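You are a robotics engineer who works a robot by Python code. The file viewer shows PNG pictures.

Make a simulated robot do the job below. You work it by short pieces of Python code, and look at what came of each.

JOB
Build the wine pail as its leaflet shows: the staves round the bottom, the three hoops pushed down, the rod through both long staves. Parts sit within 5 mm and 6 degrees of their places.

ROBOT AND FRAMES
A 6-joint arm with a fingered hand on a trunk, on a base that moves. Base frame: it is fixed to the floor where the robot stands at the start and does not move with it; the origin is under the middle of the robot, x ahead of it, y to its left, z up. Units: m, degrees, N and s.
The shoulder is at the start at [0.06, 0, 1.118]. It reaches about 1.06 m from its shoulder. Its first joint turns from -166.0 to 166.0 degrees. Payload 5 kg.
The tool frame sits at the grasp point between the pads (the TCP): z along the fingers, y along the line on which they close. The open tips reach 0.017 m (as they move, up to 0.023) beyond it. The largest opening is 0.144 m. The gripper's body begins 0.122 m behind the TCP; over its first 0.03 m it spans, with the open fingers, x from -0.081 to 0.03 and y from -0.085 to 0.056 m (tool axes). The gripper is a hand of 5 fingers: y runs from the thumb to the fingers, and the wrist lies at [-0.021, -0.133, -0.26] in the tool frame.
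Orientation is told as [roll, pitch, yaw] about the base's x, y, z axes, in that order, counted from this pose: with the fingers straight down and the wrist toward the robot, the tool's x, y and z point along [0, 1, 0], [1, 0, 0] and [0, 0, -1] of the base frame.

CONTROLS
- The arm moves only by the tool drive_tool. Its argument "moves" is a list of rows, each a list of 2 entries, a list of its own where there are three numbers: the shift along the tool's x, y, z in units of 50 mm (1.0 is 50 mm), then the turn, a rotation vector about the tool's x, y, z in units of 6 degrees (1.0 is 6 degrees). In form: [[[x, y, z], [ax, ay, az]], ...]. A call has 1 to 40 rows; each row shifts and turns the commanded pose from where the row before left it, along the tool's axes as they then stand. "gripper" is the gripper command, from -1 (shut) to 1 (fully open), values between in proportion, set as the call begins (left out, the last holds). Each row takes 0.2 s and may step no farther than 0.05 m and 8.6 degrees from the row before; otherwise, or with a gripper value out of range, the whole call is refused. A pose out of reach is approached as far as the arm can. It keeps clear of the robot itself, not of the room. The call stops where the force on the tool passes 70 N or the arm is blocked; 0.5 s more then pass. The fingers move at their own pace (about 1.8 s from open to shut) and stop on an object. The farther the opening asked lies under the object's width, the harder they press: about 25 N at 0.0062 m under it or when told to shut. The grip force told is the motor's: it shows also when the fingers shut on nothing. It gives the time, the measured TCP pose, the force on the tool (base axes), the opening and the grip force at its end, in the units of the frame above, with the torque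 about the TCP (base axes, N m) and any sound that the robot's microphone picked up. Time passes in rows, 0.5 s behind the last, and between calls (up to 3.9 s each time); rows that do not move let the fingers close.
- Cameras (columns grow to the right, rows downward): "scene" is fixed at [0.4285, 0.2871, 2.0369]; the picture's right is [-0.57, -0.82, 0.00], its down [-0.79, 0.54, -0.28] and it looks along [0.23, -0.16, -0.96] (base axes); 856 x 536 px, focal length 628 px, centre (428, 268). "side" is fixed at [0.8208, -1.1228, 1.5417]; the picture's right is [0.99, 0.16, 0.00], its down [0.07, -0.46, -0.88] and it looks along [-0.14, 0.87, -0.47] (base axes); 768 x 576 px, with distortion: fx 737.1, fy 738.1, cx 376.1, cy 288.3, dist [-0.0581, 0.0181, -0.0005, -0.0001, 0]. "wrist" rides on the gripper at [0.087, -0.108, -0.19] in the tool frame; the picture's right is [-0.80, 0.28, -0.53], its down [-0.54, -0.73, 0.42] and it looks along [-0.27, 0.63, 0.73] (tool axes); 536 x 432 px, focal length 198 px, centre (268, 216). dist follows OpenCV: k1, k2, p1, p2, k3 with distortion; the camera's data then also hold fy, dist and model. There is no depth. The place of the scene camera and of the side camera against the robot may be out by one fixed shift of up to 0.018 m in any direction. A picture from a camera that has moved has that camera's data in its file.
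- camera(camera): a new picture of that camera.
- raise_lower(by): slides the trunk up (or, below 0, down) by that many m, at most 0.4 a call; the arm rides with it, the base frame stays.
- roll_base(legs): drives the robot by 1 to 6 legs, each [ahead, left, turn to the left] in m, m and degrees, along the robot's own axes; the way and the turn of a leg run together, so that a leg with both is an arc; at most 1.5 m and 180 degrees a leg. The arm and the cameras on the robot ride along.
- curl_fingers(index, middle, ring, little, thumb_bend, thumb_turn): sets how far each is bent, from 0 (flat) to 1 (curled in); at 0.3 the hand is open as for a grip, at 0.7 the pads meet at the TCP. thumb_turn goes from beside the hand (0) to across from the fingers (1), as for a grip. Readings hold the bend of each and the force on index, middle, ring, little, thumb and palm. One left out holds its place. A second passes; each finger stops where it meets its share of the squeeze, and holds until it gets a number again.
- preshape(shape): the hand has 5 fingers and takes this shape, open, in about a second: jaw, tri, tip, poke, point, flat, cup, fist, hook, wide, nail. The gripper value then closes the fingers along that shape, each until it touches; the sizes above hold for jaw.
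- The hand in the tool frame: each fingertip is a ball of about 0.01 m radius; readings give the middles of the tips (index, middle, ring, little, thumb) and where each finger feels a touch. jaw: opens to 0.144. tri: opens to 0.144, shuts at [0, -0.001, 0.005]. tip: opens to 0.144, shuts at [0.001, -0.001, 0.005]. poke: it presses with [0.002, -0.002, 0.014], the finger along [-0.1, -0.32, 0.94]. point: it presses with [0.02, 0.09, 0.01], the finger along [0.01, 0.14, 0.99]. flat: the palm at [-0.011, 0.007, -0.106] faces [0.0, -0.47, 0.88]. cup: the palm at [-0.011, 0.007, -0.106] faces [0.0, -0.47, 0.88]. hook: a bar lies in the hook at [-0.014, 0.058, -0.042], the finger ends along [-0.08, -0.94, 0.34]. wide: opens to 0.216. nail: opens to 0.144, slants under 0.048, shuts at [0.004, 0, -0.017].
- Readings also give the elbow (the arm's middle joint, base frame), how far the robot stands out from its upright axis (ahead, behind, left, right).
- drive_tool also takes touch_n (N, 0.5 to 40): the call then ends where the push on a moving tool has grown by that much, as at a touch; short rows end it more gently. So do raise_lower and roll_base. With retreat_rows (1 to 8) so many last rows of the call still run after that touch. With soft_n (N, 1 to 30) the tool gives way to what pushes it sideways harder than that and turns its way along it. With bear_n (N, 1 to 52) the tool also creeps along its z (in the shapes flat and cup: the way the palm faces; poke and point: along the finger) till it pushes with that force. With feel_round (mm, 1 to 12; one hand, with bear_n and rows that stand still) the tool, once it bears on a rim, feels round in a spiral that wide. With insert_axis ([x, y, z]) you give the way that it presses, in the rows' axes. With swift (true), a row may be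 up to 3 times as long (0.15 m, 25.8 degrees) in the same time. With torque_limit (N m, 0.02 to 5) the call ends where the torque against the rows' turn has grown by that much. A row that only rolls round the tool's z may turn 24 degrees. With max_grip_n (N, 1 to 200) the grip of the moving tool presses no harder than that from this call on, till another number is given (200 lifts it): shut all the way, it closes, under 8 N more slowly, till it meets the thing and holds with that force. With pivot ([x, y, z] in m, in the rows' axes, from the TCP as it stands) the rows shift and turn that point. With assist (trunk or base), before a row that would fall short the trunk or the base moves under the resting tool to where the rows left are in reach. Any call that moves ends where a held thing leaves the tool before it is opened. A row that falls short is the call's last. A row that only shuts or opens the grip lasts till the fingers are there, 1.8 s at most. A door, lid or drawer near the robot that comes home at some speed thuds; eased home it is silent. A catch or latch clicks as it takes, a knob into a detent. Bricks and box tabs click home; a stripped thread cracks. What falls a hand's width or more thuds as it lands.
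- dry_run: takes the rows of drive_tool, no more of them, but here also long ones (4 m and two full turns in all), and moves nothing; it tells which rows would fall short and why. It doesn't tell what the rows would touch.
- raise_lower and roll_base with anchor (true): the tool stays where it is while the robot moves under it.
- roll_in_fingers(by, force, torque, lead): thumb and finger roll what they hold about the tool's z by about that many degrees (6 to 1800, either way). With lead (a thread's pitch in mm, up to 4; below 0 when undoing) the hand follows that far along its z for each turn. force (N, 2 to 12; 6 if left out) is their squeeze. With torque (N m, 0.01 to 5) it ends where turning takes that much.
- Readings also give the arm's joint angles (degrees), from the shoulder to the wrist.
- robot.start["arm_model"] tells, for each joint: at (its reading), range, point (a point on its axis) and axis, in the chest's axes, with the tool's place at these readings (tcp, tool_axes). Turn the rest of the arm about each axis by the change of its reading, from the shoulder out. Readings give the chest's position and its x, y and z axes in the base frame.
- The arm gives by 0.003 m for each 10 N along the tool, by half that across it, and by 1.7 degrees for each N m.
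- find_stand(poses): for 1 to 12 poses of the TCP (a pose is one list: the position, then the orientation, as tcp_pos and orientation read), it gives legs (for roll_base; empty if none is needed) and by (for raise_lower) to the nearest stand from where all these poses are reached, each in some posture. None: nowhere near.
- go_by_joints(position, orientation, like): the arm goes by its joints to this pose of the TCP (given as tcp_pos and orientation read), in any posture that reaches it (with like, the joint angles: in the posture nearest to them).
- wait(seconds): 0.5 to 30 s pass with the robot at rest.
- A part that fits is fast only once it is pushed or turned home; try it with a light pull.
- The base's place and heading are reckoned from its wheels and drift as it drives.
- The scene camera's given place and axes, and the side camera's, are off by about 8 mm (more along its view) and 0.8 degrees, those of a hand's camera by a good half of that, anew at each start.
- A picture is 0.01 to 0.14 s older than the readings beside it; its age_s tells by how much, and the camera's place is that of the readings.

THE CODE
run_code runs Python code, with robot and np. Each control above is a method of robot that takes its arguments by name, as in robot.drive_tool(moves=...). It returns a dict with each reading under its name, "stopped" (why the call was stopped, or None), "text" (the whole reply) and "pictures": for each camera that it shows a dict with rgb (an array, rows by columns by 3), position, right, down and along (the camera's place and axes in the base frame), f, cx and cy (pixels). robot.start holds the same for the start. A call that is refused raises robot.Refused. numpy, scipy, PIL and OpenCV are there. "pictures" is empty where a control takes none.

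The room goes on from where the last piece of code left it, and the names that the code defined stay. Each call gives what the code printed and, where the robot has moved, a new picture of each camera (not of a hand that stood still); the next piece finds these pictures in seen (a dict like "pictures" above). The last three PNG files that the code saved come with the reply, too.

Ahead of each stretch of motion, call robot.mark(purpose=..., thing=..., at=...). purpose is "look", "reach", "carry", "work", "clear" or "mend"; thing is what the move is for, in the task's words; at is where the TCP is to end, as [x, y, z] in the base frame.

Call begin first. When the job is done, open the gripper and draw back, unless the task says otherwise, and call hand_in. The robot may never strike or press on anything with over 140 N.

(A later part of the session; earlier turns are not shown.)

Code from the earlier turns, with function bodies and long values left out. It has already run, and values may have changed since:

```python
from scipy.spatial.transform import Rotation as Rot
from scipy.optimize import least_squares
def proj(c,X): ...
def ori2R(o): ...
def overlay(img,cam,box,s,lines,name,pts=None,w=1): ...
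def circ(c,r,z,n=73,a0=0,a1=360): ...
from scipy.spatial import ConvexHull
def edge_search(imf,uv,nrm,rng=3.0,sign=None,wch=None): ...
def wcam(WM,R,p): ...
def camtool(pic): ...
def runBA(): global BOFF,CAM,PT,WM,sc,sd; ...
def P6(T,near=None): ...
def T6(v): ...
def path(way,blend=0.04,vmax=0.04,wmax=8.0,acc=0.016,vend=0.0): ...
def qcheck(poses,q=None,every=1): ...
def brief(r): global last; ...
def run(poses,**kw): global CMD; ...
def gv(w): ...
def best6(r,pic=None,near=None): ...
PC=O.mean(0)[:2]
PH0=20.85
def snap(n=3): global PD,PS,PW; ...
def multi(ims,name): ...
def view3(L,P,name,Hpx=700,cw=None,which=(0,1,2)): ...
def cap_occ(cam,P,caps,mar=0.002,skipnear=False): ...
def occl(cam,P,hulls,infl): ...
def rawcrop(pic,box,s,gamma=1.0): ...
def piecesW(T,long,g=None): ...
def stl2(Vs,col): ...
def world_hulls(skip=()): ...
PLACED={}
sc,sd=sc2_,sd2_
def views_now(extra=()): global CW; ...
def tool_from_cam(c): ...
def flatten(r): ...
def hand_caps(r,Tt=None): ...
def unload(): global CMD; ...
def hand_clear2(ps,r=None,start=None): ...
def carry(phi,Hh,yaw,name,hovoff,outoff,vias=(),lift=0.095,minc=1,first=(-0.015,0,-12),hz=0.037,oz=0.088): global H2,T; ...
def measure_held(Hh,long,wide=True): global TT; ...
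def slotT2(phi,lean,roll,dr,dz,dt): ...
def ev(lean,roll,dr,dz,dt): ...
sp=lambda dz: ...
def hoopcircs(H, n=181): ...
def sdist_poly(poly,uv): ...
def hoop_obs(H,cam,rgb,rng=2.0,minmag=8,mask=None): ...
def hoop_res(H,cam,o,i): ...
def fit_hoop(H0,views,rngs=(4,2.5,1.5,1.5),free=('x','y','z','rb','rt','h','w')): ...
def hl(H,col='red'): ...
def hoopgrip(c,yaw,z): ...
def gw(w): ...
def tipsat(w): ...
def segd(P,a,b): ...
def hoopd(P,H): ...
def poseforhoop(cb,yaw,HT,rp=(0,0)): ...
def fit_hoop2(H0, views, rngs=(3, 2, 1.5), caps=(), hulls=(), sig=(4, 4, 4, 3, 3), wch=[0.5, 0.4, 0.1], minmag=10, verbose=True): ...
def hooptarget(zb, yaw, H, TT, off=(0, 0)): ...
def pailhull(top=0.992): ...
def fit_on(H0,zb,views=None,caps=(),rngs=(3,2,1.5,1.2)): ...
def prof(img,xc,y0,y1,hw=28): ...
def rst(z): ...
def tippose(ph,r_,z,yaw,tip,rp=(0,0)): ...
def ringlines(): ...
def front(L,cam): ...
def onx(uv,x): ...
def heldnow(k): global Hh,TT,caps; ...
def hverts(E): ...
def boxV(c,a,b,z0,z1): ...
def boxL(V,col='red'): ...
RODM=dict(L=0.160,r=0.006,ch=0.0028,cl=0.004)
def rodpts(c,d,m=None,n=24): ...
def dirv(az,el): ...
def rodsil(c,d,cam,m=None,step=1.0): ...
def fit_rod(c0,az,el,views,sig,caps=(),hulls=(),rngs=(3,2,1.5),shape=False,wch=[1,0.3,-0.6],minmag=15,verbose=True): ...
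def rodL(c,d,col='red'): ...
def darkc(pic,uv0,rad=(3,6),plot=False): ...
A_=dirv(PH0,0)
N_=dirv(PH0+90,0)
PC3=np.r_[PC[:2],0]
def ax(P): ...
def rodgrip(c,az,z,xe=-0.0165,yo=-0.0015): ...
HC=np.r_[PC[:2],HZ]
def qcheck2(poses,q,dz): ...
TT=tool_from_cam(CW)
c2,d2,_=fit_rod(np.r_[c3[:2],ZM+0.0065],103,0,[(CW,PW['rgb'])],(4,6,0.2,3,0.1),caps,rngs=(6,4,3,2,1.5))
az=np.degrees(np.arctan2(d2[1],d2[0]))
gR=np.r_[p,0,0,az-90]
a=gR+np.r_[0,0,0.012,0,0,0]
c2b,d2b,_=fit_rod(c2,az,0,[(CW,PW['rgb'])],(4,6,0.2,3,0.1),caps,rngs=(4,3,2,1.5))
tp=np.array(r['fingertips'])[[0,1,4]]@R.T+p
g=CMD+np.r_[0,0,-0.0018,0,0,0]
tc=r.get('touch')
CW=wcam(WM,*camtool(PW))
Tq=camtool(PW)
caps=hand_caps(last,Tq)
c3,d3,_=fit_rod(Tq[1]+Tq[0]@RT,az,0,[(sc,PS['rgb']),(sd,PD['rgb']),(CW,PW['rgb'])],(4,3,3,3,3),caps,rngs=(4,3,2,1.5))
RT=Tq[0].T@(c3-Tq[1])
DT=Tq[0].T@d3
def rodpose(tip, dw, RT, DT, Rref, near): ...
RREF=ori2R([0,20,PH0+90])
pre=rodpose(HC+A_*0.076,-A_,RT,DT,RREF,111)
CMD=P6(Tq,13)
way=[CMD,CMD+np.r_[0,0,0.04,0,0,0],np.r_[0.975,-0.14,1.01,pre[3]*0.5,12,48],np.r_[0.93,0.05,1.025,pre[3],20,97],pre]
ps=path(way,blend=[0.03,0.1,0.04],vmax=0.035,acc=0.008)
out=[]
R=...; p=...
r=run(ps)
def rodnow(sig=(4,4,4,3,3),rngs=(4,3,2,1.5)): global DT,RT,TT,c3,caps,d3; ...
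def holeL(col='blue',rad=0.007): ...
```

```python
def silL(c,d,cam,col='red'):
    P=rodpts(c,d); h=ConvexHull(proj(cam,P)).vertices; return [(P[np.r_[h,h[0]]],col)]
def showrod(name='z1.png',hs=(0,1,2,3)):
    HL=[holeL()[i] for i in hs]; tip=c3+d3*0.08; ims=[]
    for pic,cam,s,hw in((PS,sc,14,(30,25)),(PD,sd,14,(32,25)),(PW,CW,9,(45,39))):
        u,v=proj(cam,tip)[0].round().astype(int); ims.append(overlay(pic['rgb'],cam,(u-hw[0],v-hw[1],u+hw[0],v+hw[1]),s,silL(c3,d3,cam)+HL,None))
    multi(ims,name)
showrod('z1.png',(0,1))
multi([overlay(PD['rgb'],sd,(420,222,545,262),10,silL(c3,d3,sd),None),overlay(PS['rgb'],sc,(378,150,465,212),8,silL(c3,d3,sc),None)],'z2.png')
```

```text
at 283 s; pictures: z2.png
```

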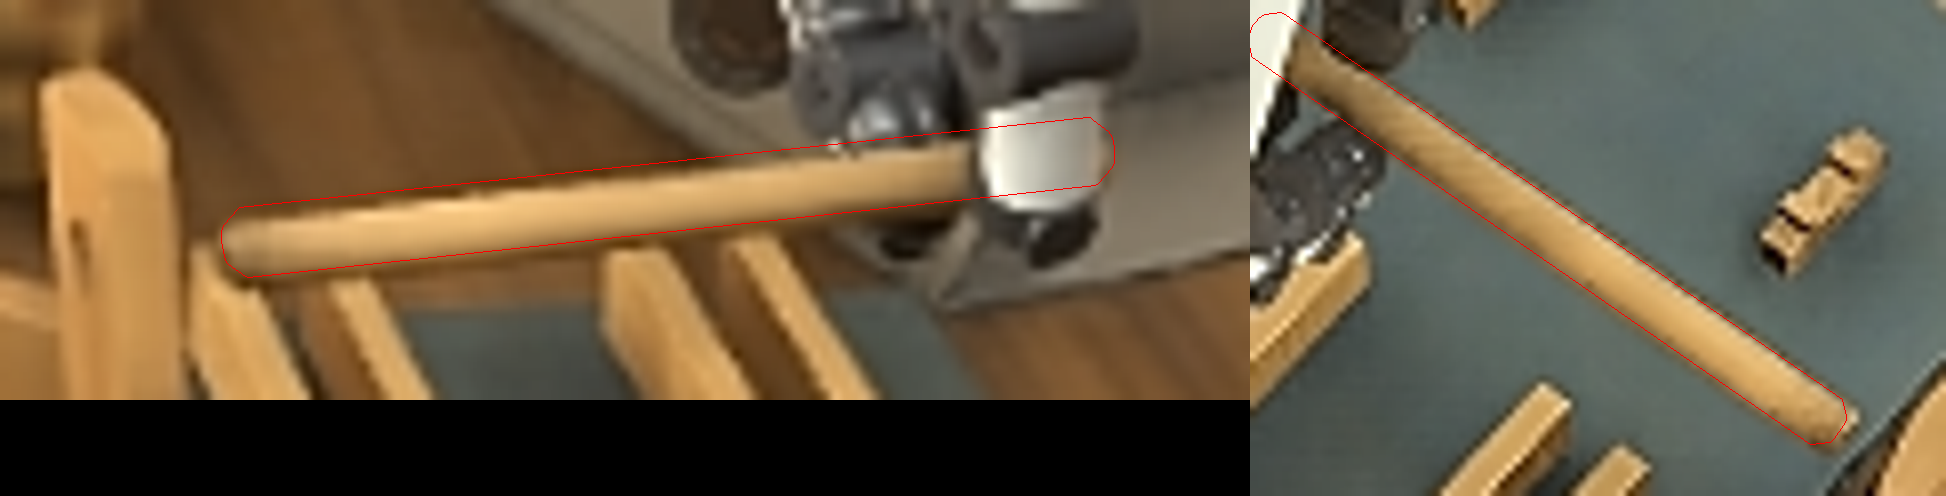

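View /workdir/runs/start0/z1.png

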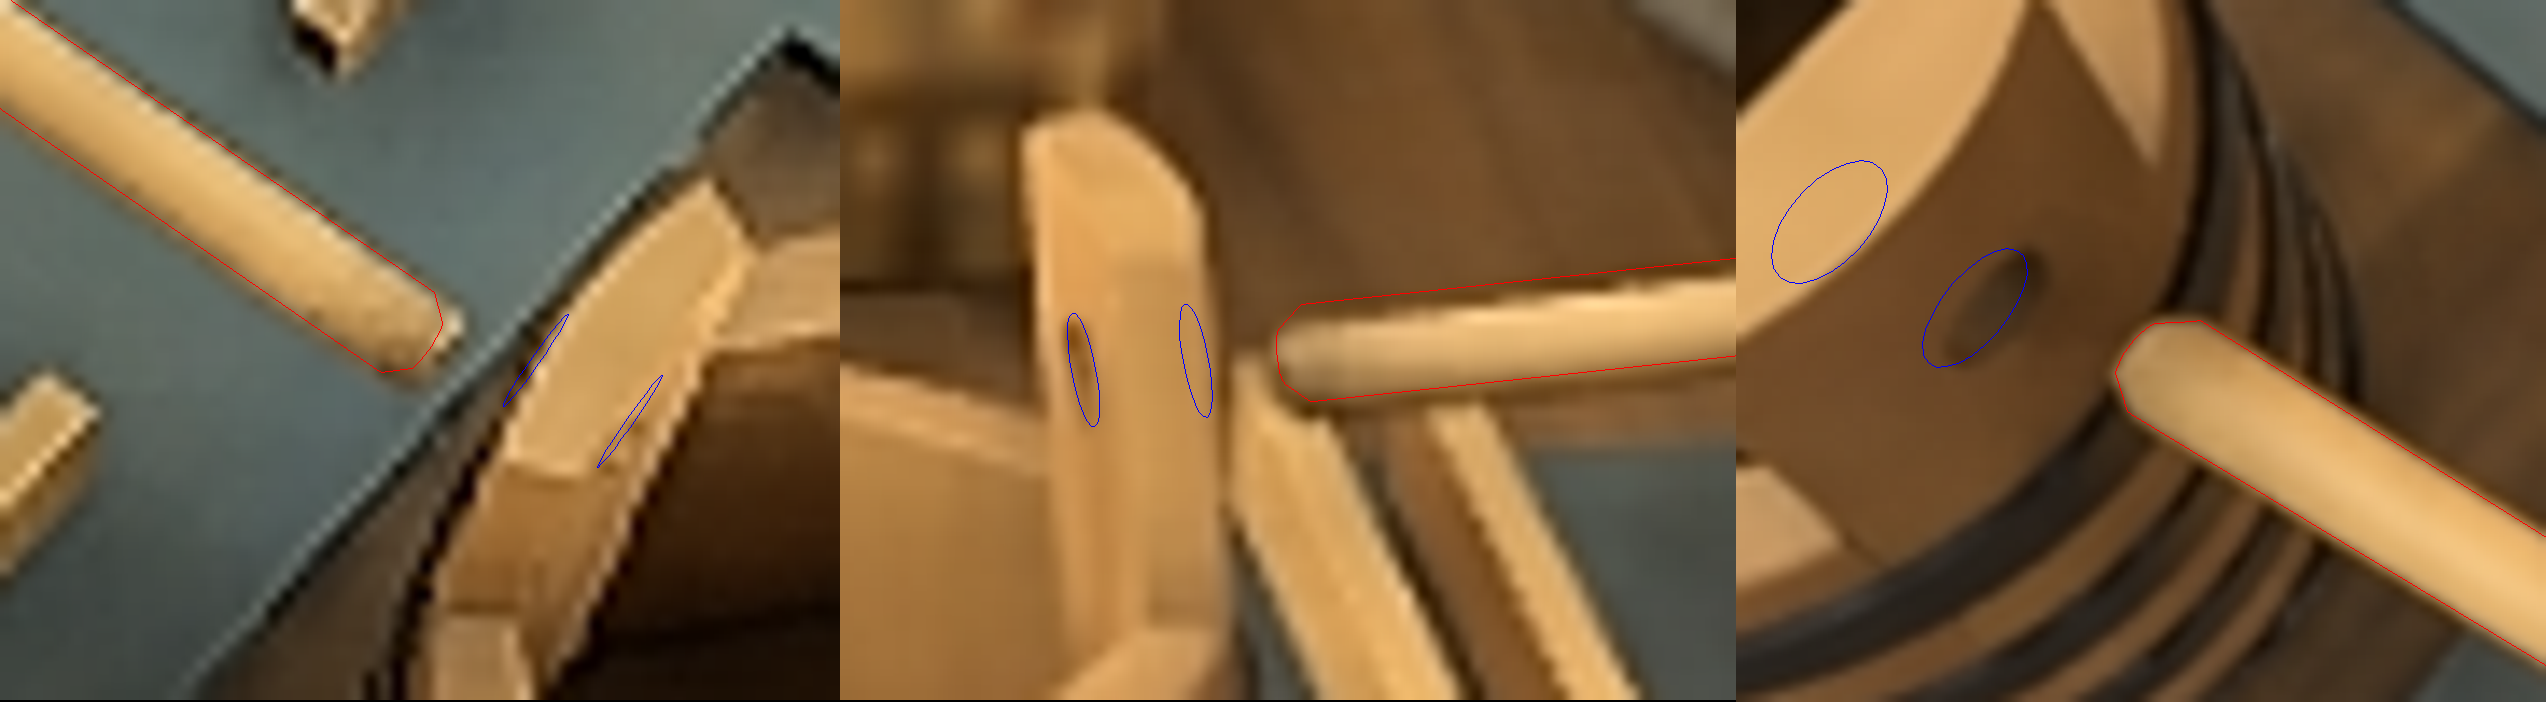

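View /workdir/runs/start0/z2.png

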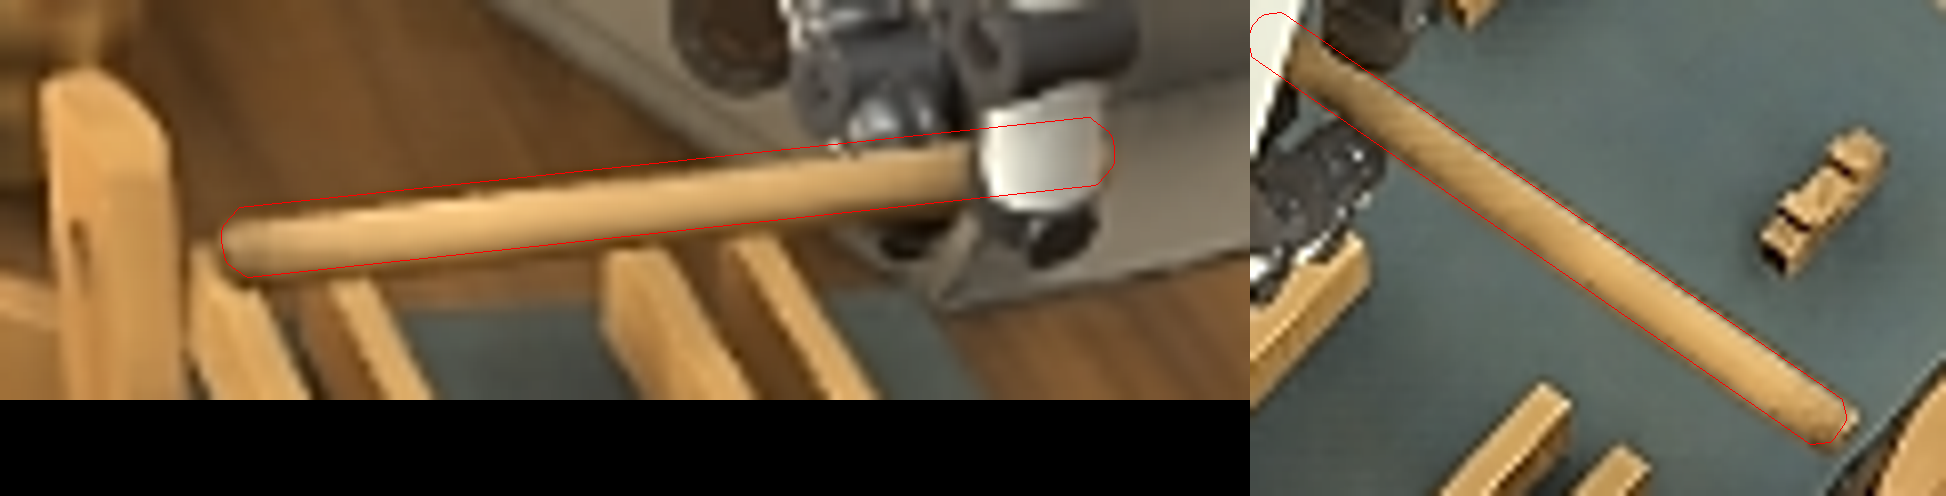

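```python
def fit_rod2(c0,d0,sig=(3,4,4,3,3),rngs=(3,2,1.5,1.2),hulls=(),use=(0,1,2),verbose=True):
    az=np.degrees(np.arctan2(d0[1],d0[0])); el=np.degrees(np.arcsin(d0[2])); sig=np.array(list(sig)+[0.4,0.4],float); e1=np.cross([0,0,1],d0); e1/=np.linalg.norm(e1)
    def mk(x): return c0+(d0*x[0]+e1*x[1]+np.array([0,0,x[2]]))*1e-3,dirv(az+x[3],el+x[4])
    x=np.zeros(7); V=[(sc,PS['rgb']),(sd,PD['rgb']),(CW,PW['rgb'])]
    for rg in rngs:
        c,d=mk(x); O=[]
        for k in use:
            cam,rgb=V[k]; Q,N=rodsil(c,d,cam); uv=proj(cam,Q); ok=(uv[:,0]>6)&(uv[:,1]>6)&(uv[:,0]<rgb.shape[1]-6)&(uv[:,1]<rgb.shape[0]-6)&~cap_occ(cam,Q,caps,0.005)
            if len(hulls): ok&=~occl(cam,Q,list(hulls),0.002)
            if k==1: ok&=N[:,1]<-0.8
            if ok.sum()<3: continue
            off,mag=edge_search(rgb.astype(float),uv[ok],N[ok],rg,-1,[1,0.3,-0.6]); O.append((k,cam,(uv[ok]+off[:,None]*N[ok])[mag>15]))
        def f(x):
            P=rodpts(*mk(x)); return np.concatenate([sdist_poly(proj(cam,P),u)[0]-(x[5] if k==0 else x[6] if k==2 else 0) for k,cam,u in O if len(u)]+[0.5*x/sig])
        s=least_squares(f,x,loss='soft_l1',f_scale=0.25); x=s.x
    c,d=mk(x)
    if verbose: print('tip',ax(c+d*0.08),'tail',ax(c-d*0.08),'bias',x[5:].round(2),'res',np.median(abs(s.fun)).round(2),[len(o[2]) for o in O])
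    return c,d
WH=world_hulls()
ca,da=fit_rod2(c3,d3,hulls=WH); _=fit_rod2(c3,d3,hulls=WH,use=(0,1)); _=fit_rod2(c3,d3,hulls=WH,use=(1,2)); c3,d3=ca,da
print((TT[0].T@(c3-TT[1])).round(4),(TT[0].T@d3).round(3))
def stretch(pic,box,s,lo,hi):
    a=np.clip((pic['rgb'][...,0].astype(float)-lo)/(hi-lo),0,1)*255; return np.repeat(a.astype(np.uint8)[...,None],3,2)
LS=stl2(piecesW(*PLACED[21]),'lime')
multi([overlay(stretch(PW,None,0,55,125),CW,(110,160,160,210),16,holeL()[:1],None),overlay(PW['rgb'],CW,(75,130,165,220),9,LS+holeL()[:1],None),overlay(PD['rgb'],sd,(415,225,465,275),16,silL(c3,d3,sd)+holeL()[:2],None)],'z1.png')
```

```text
tip [  76.8    5.4 1011.4] tail [ 236.7    2.5 1016.2] bias [0.01 0.13] res 0.26 [148, 71, 244]
tip [  75.4    4.3 1010.5] tail [ 235.3    0.9 1016.5] bias [-0.33  0.  ] res 0.08 [153, 72]
tip [  76.5    5.7 1009.9] tail [ 236.4    2.7 1015.6] bias [0.   0.16] res 0.1 [71, 243]
[0.0616 0.0003 0.0018] [ 1.     0.006 -0.02 ]
at 283 s; pictures: none, as the robot has not moved
```

View /workdir/runs/start0/z1.png

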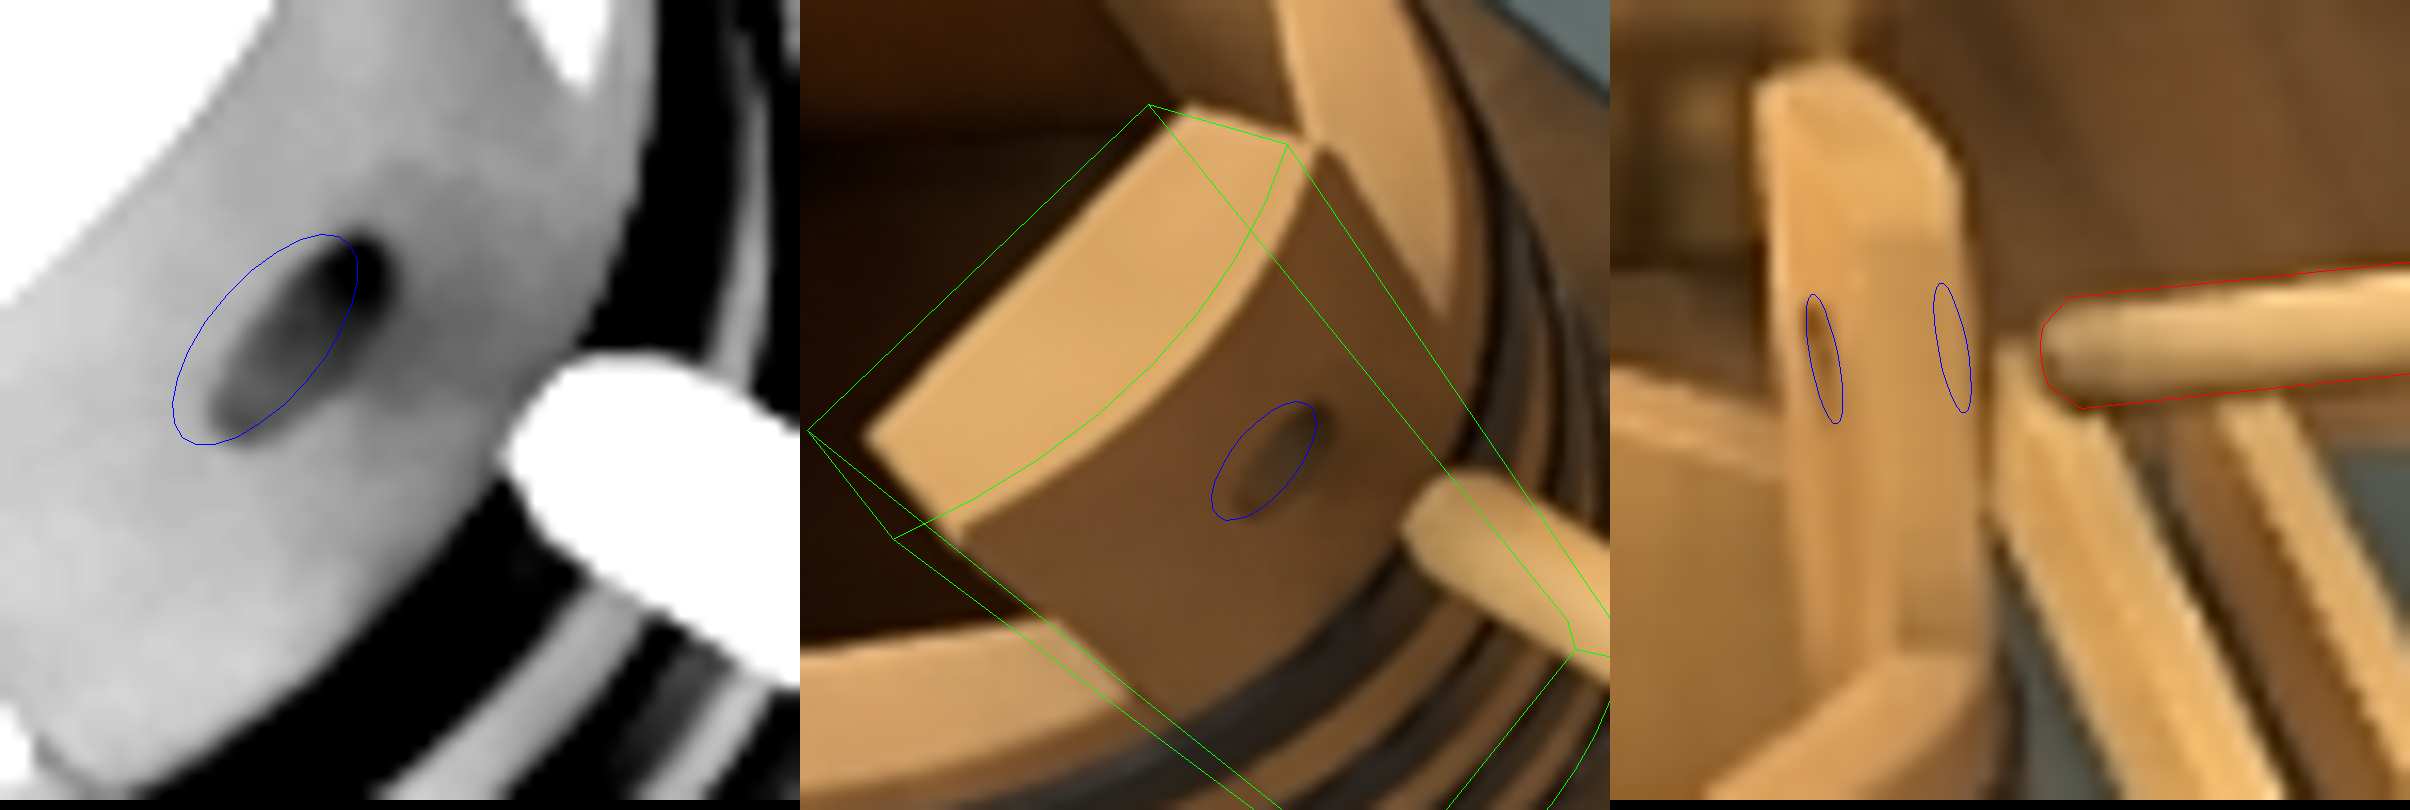

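```python
def W3(a): return PC3+A_*a[0]*1e-3+N_*a[1]*1e-3+np.array([0,0,a[2]*1e-3])
def rodmove(tip,tail,tip2,d2=None):
    # new tool pose: rigidly move the measured rod so its tip is at tip2 and it points along d2
    d=tip-tail; d/=np.linalg.norm(d); d2=-A_ if d2 is None else d2; axv=np.cross(d,d2); Rr=Rot.from_rotvec(axv).as_matrix(); R,p=T6(CMD)
    return P6((Rr@R,tip2+Rr@(p-tip)),CMD[5])
def rodmeas():
    global TT,caps,c3,d3,RT,DT
    snap(5); vs=views_now(); TT=tool_from_cam(CW); caps=hand_caps(last,TT)
    c0,d0=TT[1]+TT[0]@RT,TT[0]@DT
    ca,da=fit_rod2(c0,d0,hulls=WH,use=(1,2),rngs=(4,3,2,1.5,1.2)); RT=TT[0].T@(ca-TT[1]); DT=TT[0].T@da
    cb,db=fit_rod2(ca,da,hulls=WH,use=(0,1)); c3,d3=cb,db
    print('in tool',RT.round(4),DT.round(3),'tip px',proj(CW,ca+da*0.08).round(1))
    return ca,da,cb,db
ca,da=fit_rod2(c3,d3,hulls=WH,use=(1,2)); RT=TT[0].T@(ca-TT[1]); DT=TT[0].T@da; print('in tool',RT.round(4),DT.round(3),'tip px',proj(CW,ca+da*0.08).round(1))
CMD=P6(TT,110)
t=rodmove(W3([75.6,4.3,1010.3]),W3([235.5,1.0,1016.2]),W3([68.5,0.1,1015.8])); print(CMD.round(4),t.round(4))
r=run(path([CMD,t],vmax=0.005,acc=0.004)); print(r['fingertips'])
ca,da,cb,db=rodmeas(); showrod('z1.png',(0,1))
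```

```text
tip [  76.5    5.7 1009.9] tail [ 236.4    2.7 1015.6] bias [0.   0.16] res 0.1 [71, 243]
in tool [0.0619 0.0009 0.0027] [ 1.     0.008 -0.015] tip px [[144.9 186. ]]
[  0.9006   0.0809   1.0184  -2.8647  20.0005 109.5267] [  0.8946   0.0772   1.0187  -0.6169  20.0133 111.4773]
t 284.3 stop None | tcp [0.8955, 0.0761, 1.0176] [-1.2, 20.1, 111.4] | F [0.1, 0.2, 0.1] T [-0.01, -0.01, 0.0] | w 0.0076 grip 12.1 [5.7, 4.9, 0.0, 0.0, 10.7, 0.1] | q [-6.3, 48.8, 0.0, 48.3, -16.4, 104.7, -140.2]
   touch : [[0.0122, 0.0038, 0.0037], [-0.0131, 0.0047, 0.0042], None, None, [0.0003, -0.0062, 0.0036]]
   joints allow a turn about the tool's z of : [70.0, -20.0]
  meas-cmd [ 0.9 -1.1 -1.1 -0.6  0.1 -0.1]
[[0.0112, 0.0135, 0.0052], [-0.0122, 0.0125, 0.0053], [-0.0367, -0.0071, -0.0933], [-0.052, -0.0079, -0.1004], [0.0, -0.0156, 0.0038]]
cam [ 0.02  0.1  -0.09] [-0.7 -0.4 -0.8] [(97, 0.03, 0.08)]
tip [  70.1    0.1 1012.5] tail [ 230.1    0.8 1013.7] bias [0.   0.16] res 0.11 [71, 241]
tip [  68.8   -1.5 1013.2] tail [ 228.8   -1.1 1014.7] bias [-0.37  0.  ] res 0.09 [153, 71]
in tool [0.0619 0.0009 0.0027] [ 1.     0.009 -0.014] tip px [[144.9 186. ]]
at 284 s; pictures: scene, wrist, side
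```

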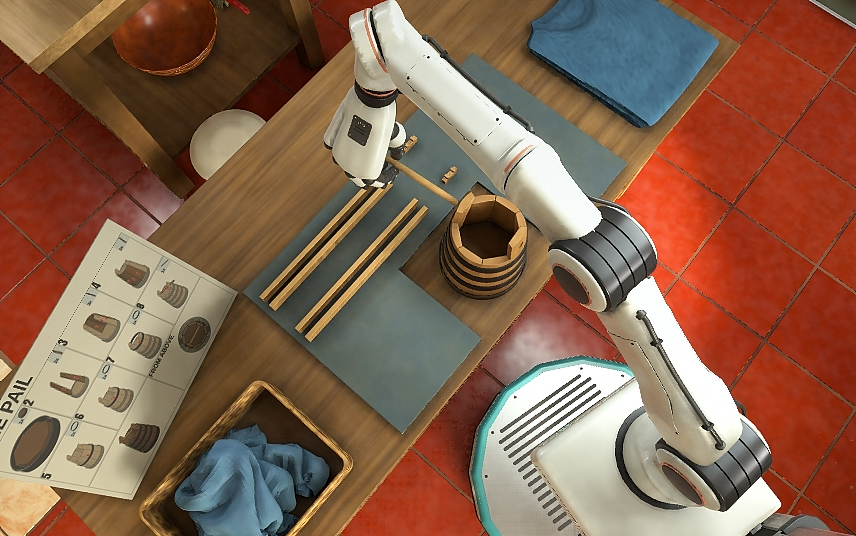

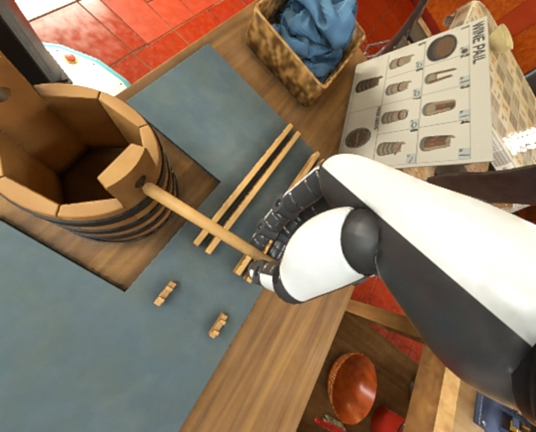

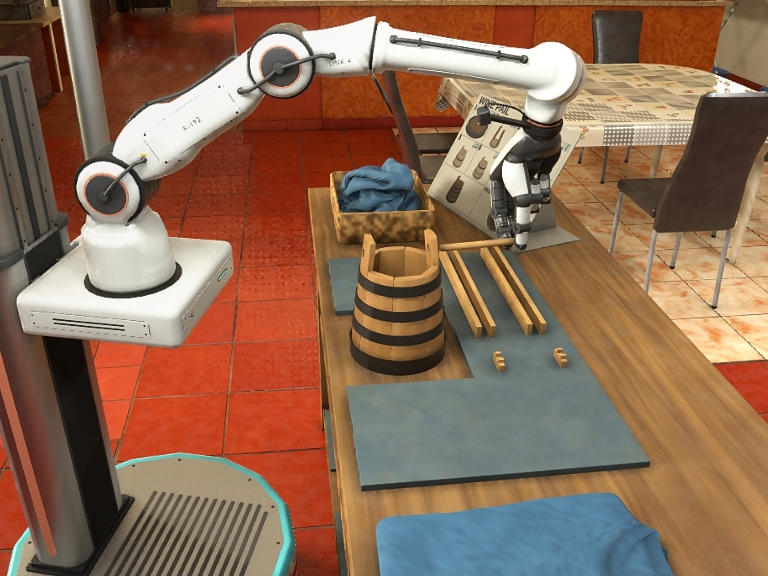

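View /workdir/runs/start0/z1.png

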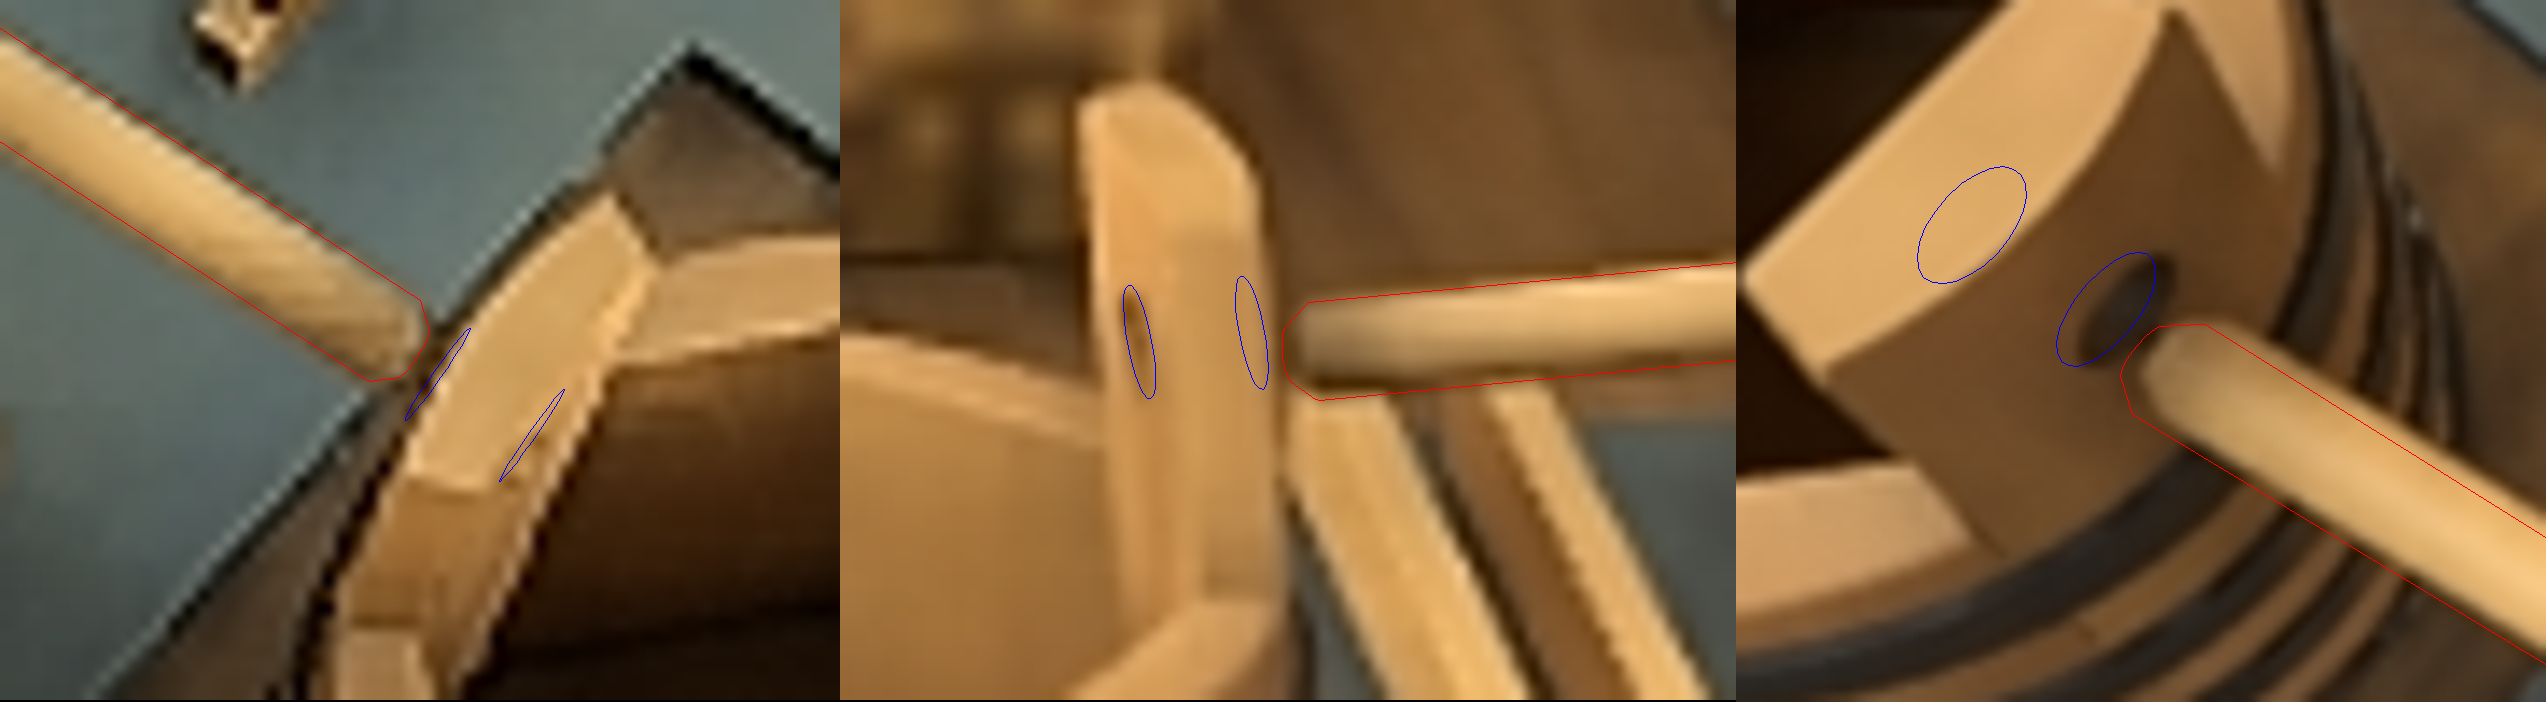

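```python
tip,tail=W3([68.9,-1.3,1013.7]),W3([228.9,-0.9,1015.1])
t1=rodmove(tip,tail,W3([67.5,0.1,1015.9])); t2=rodmove(tip,tail,W3([40,0.1,1015.9]))
robot.mark(purpose='work',thing='rod',at=list(rodmove(tip,tail,W3([-54,0,1015.9]))[:3]))
r=run(np.r_[[t1],path([t1,t2],vmax=0.003,acc=0.0012,vend=0.003)],touch_n=3); print(r['fingertips'])
ca,da,cb,db=rodmeas(); showrod('z1.png',(0,1))
```

```text
t 287.1 stop None | tcp [0.8653, 0.0654, 1.0176] [-0.4, 20.1, 111.1] | F [-0.5, 0.1, -0.3] T [-0.01, 0.0, 0.04] | w 0.008 grip 11.8 [5.4, 5.1, 0.0, 0.0, 10.9, 0.1] | q [-5.8, 42.4, 0.0, 59.0, -14.3, 100.0, -139.0]
   touch : [[0.0123, 0.0041, 0.003], [-0.0132, 0.0051, 0.0033], None, None, [-0.0001, -0.0064, 0.0029]]
   joints allow a turn about the tool's z of : [70.0, -20.0]
  meas-cmd [-2.  -2.5 -2.  -0.3  0.1 -0.4]
[[0.0112, 0.0135, 0.0052], [-0.0122, 0.0125, 0.0053], [-0.0367, -0.0071, -0.0933], [-0.052, -0.0079, -0.1004], [0.0, -0.0156, 0.0038]]
cam [-0.04  0.17 -0.07] [-0.5 -0.7  0.4] [(101, 0.01, 0.09)]
tip [  39.1    2.2 1014.6] tail [ 199.1    2.1 1014.4] bias [0.   0.14] res 0.09 [59, 177]
tip [  36.3    0.7 1015.1] tail [ 196.3    0.3 1015.4] bias [-0.38  0.  ] res 0.1 [136, 61]
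in tool [0.0619 0.0009 0.0029] [ 1.     0.006 -0.008] tip px [[144.7 186.6]]
at 287 s; pictures: scene, wrist, side
```

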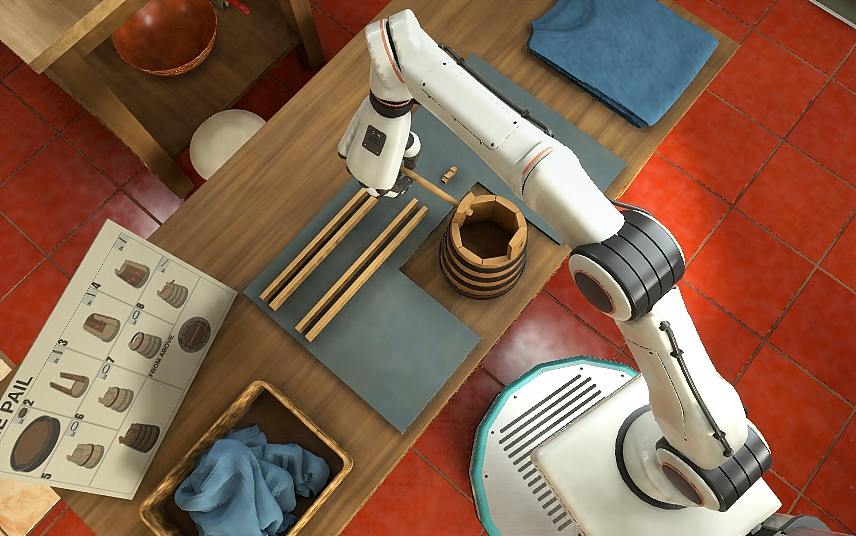

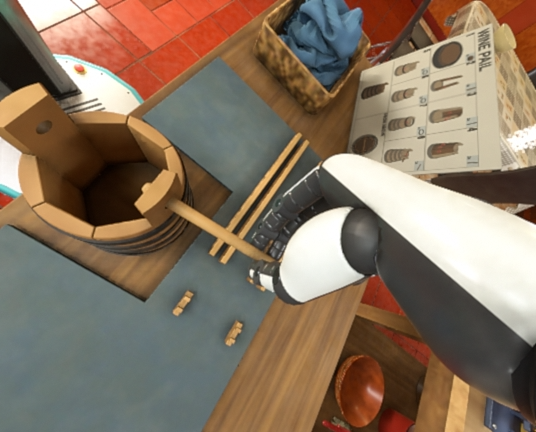

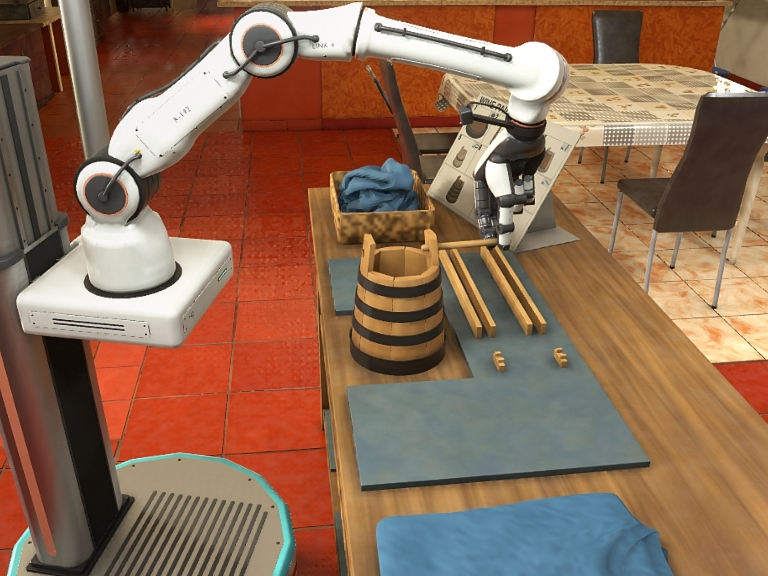

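```python
tip,tail=W3([37.5,0.7,1015.3]),W3([197.5,0.3,1015.5])
t1=rodmove(tip,tail,W3([30,0.1,1015.9])); t2=rodmove(tip,tail,W3([-42.5,0.0,1015.9]))
r=run(path([CMD,t1,t2],blend=[0.004],vmax=0.005,acc=0.003,vend=0.002),touch_n=3.5); print(r['fingertips'])
ca,da,cb,db=rodmeas(); showrod('z1.png',(2,3))
multi([overlay(PD['rgb'],sd,(352,222,480,275),10,silL(c3,d3,sd)+holeL(),None),overlay(stretch(PW,None,0,40,170),CW,(110,160,170,215),10,holeL()[2:3]+silL(ca,da,CW),None)],'z2.png')
```

```text
t 291.0 stop None | tcp [0.791, 0.038, 1.0184] [-0.5, 20.1, 111.6] | F [0.7, -0.5, -0.3] T [0.03, -0.04, 0.0] | w 0.008 grip 12.0 [5.4, 5.1, 0.0, 0.0, 10.8, 0.0] | q [-3.8, 28.3, 0.0, 81.2, -10.1, 90.6, -139.7]
   touch : [[0.0116, 0.0061, 0.0032], [-0.0122, 0.005, 0.0028], None, None, [-0.0004, -0.0064, 0.0031]]
   joints allow a turn about the tool's z of : [70.0, -30.0]
  meas-cmd [-1.7 -1.1 -1.7 -0.5  0.1 -0.1]
[[0.0112, 0.0135, 0.0052], [-0.0122, 0.0125, 0.0053], [-0.0367, -0.0071, -0.0933], [-0.052, -0.0079, -0.1004], [0.0, -0.0156, 0.0038]]
cam [0.01 0.19 0.04] [-0.3 -1.4 -0.6] [(103, 0.03, 0.14)]
tip [ -39.8    1.5 1015.6] tail [ 120.2    2.3 1014.9] bias [0.   0.26] res 0.1 [59, 222]
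tip [ -41.5    0.3 1016. ] tail [ 118.5    1.  1015.7] bias [0.08 0.  ] res 0.06 [114, 58]
in tool [0.0616 0.0012 0.0029] [ 1.     0.008 -0.012] tip px [[145.3 186.2]]
at 291 s; pictures: scene, wrist, side, z2.png
```

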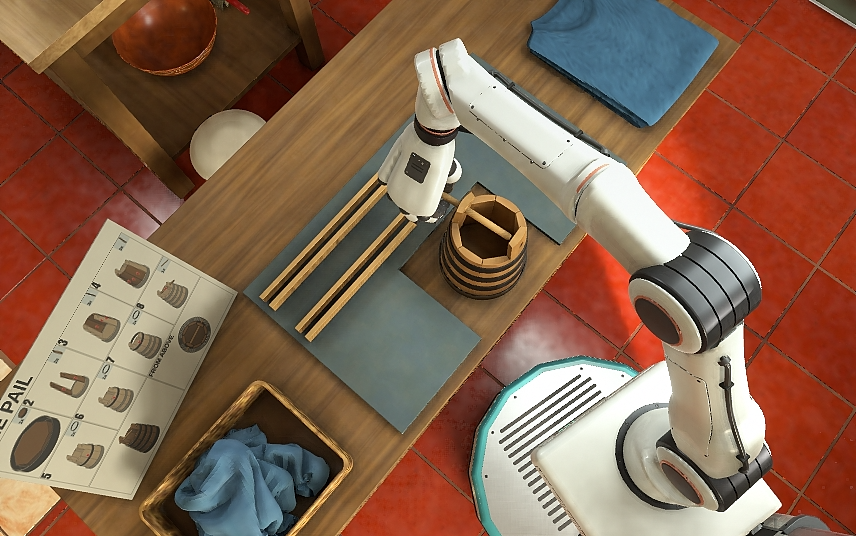

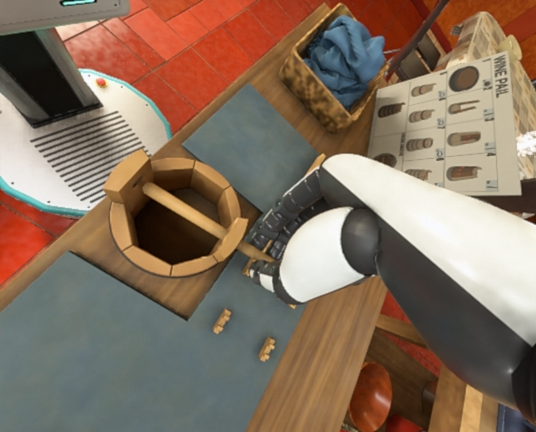

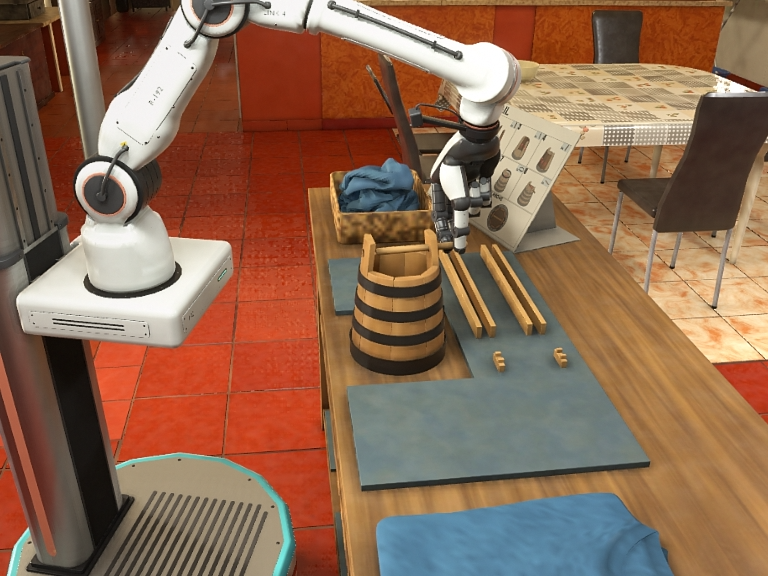

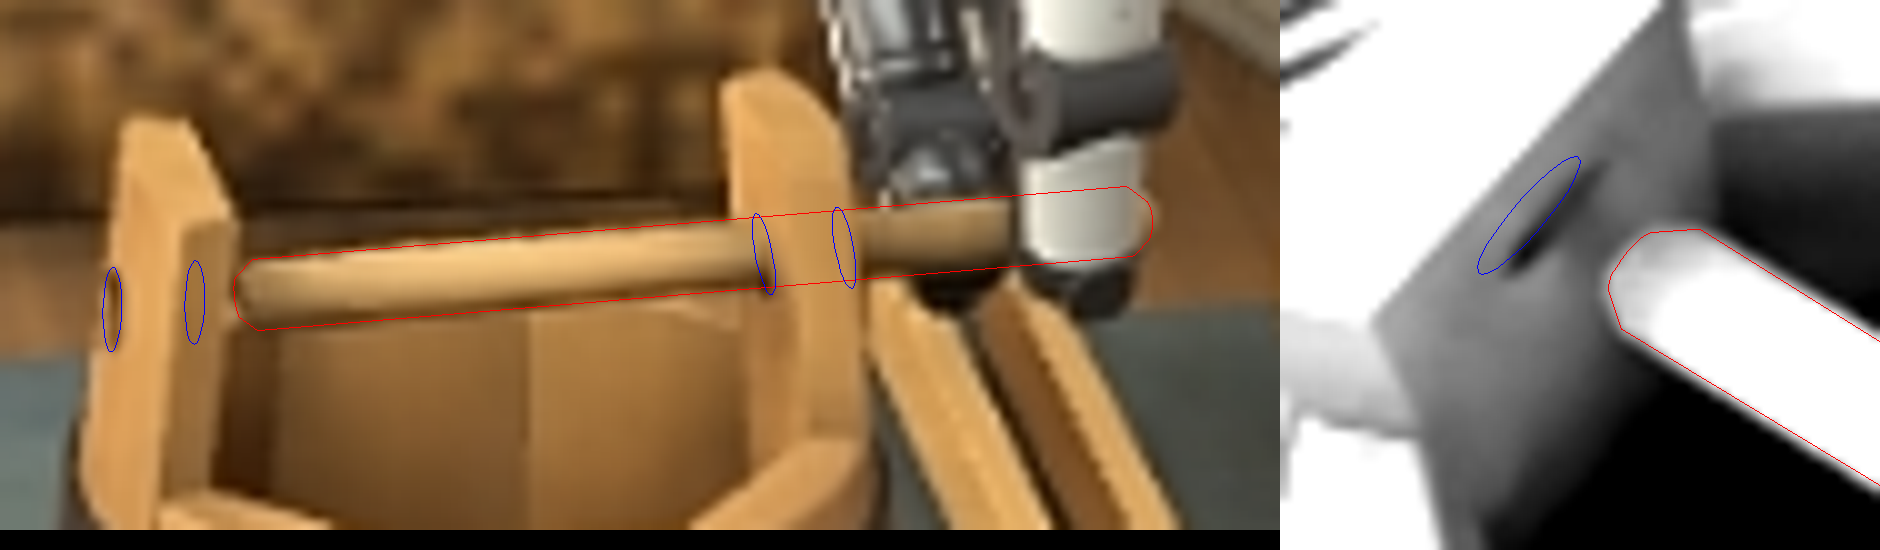

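View /workdir/runs/start0/z1.png

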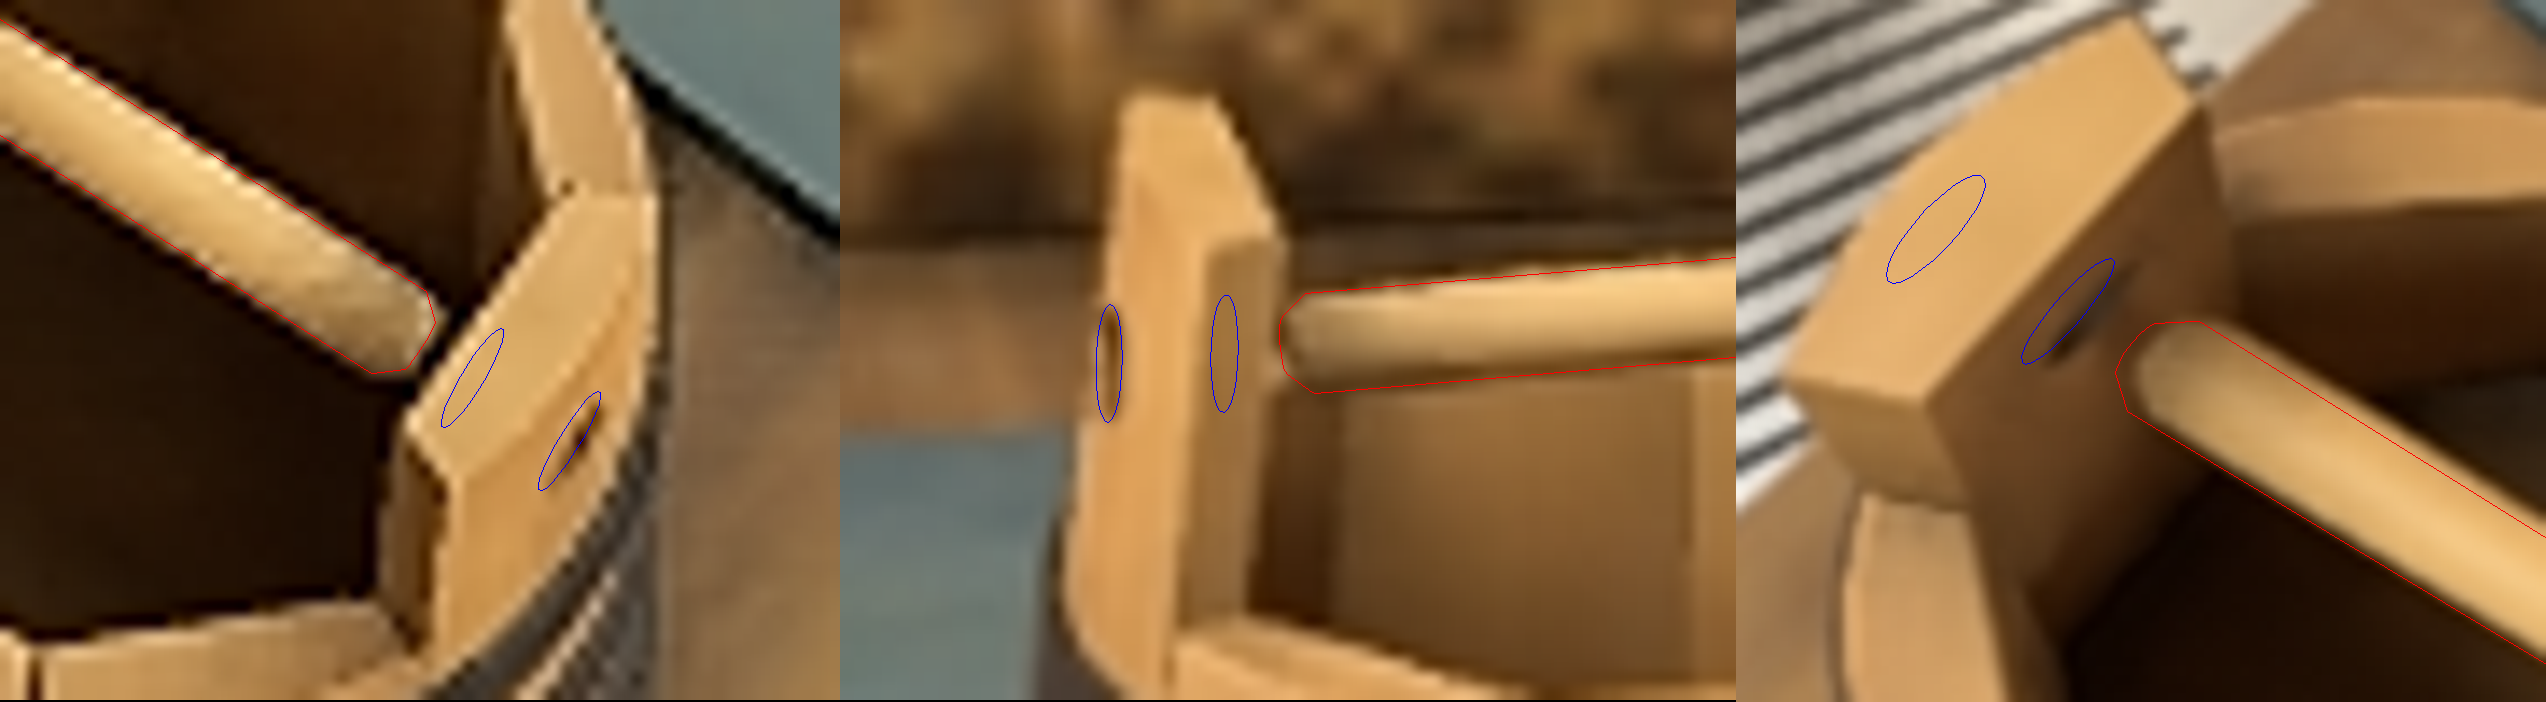

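```python
tip,tail=W3([-41.5,0.3,1016.1]),W3([118.5,0.9,1015.8])
t2=rodmove(tip,tail,W3([-56.0,0.0,1015.8]))
r=run(path([CMD,t2],vmax=0.0025,acc=0.002,vend=0.001),touch_n=3.5); print(r['fingertips'])
ca,da,cb,db=rodmeas()
multi([overlay(PD['rgb'],sd,(352,222,480,275),10,silL(c3,d3,sd)+holeL(),None),rawcrop(PW,(120,160,310,310),4,0.7)],'z2.png')
```

```text
t 292.9 stop None | tcp [0.7781, 0.0316, 1.0177] [-0.3, 20.2, 111.2] | F [0.4, -0.3, 0.4] T [-0.01, 0.0, 0.01] | w 0.008 grip 11.8 [4.8, 5.9, 0.1, 0.0, 10.9, 0.1] | q [-3.3, 26.2, 0.0, 84.6, -9.5, 89.2, -139.4]
   touch : [[0.0116, 0.0049, 0.0034], [-0.0123, 0.005, 0.0033], None, None, [-0.0006, -0.0071, 0.0037]]
   joints allow a turn about the tool's z of : [70.0, -30.0]
  meas-cmd [-1.3 -1.6 -2.3 -0.2  0.2 -0.2]
[[0.0126, 0.0138, 0.0063], [-0.0124, 0.0131, 0.0038], [-0.0367, -0.0071, -0.0933], [-0.052, -0.0079, -0.1004], [0.0, -0.0156, 0.0038]]
cam [-0.05  0.13 -0.01] [-0.5 -0.6 -0.4] [(92, 0.01, 0.1)]
tip [ -53.7    0.9 1015.9] tail [ 106.2    0.5 1014.2] bias [0.   0.24] res 0.09 [52, 176]
tip [ -53.8    1.  1015.7] tail [ 106.2   -0.3 1014.8] bias [0.06 0.  ] res 0.05 [100, 52]
in tool [0.0616 0.0007 0.0023] [ 1.     0.006 -0.017] tip px [[144.9 186.1]]
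at 293 s; pictures: scene, wrist, side
```

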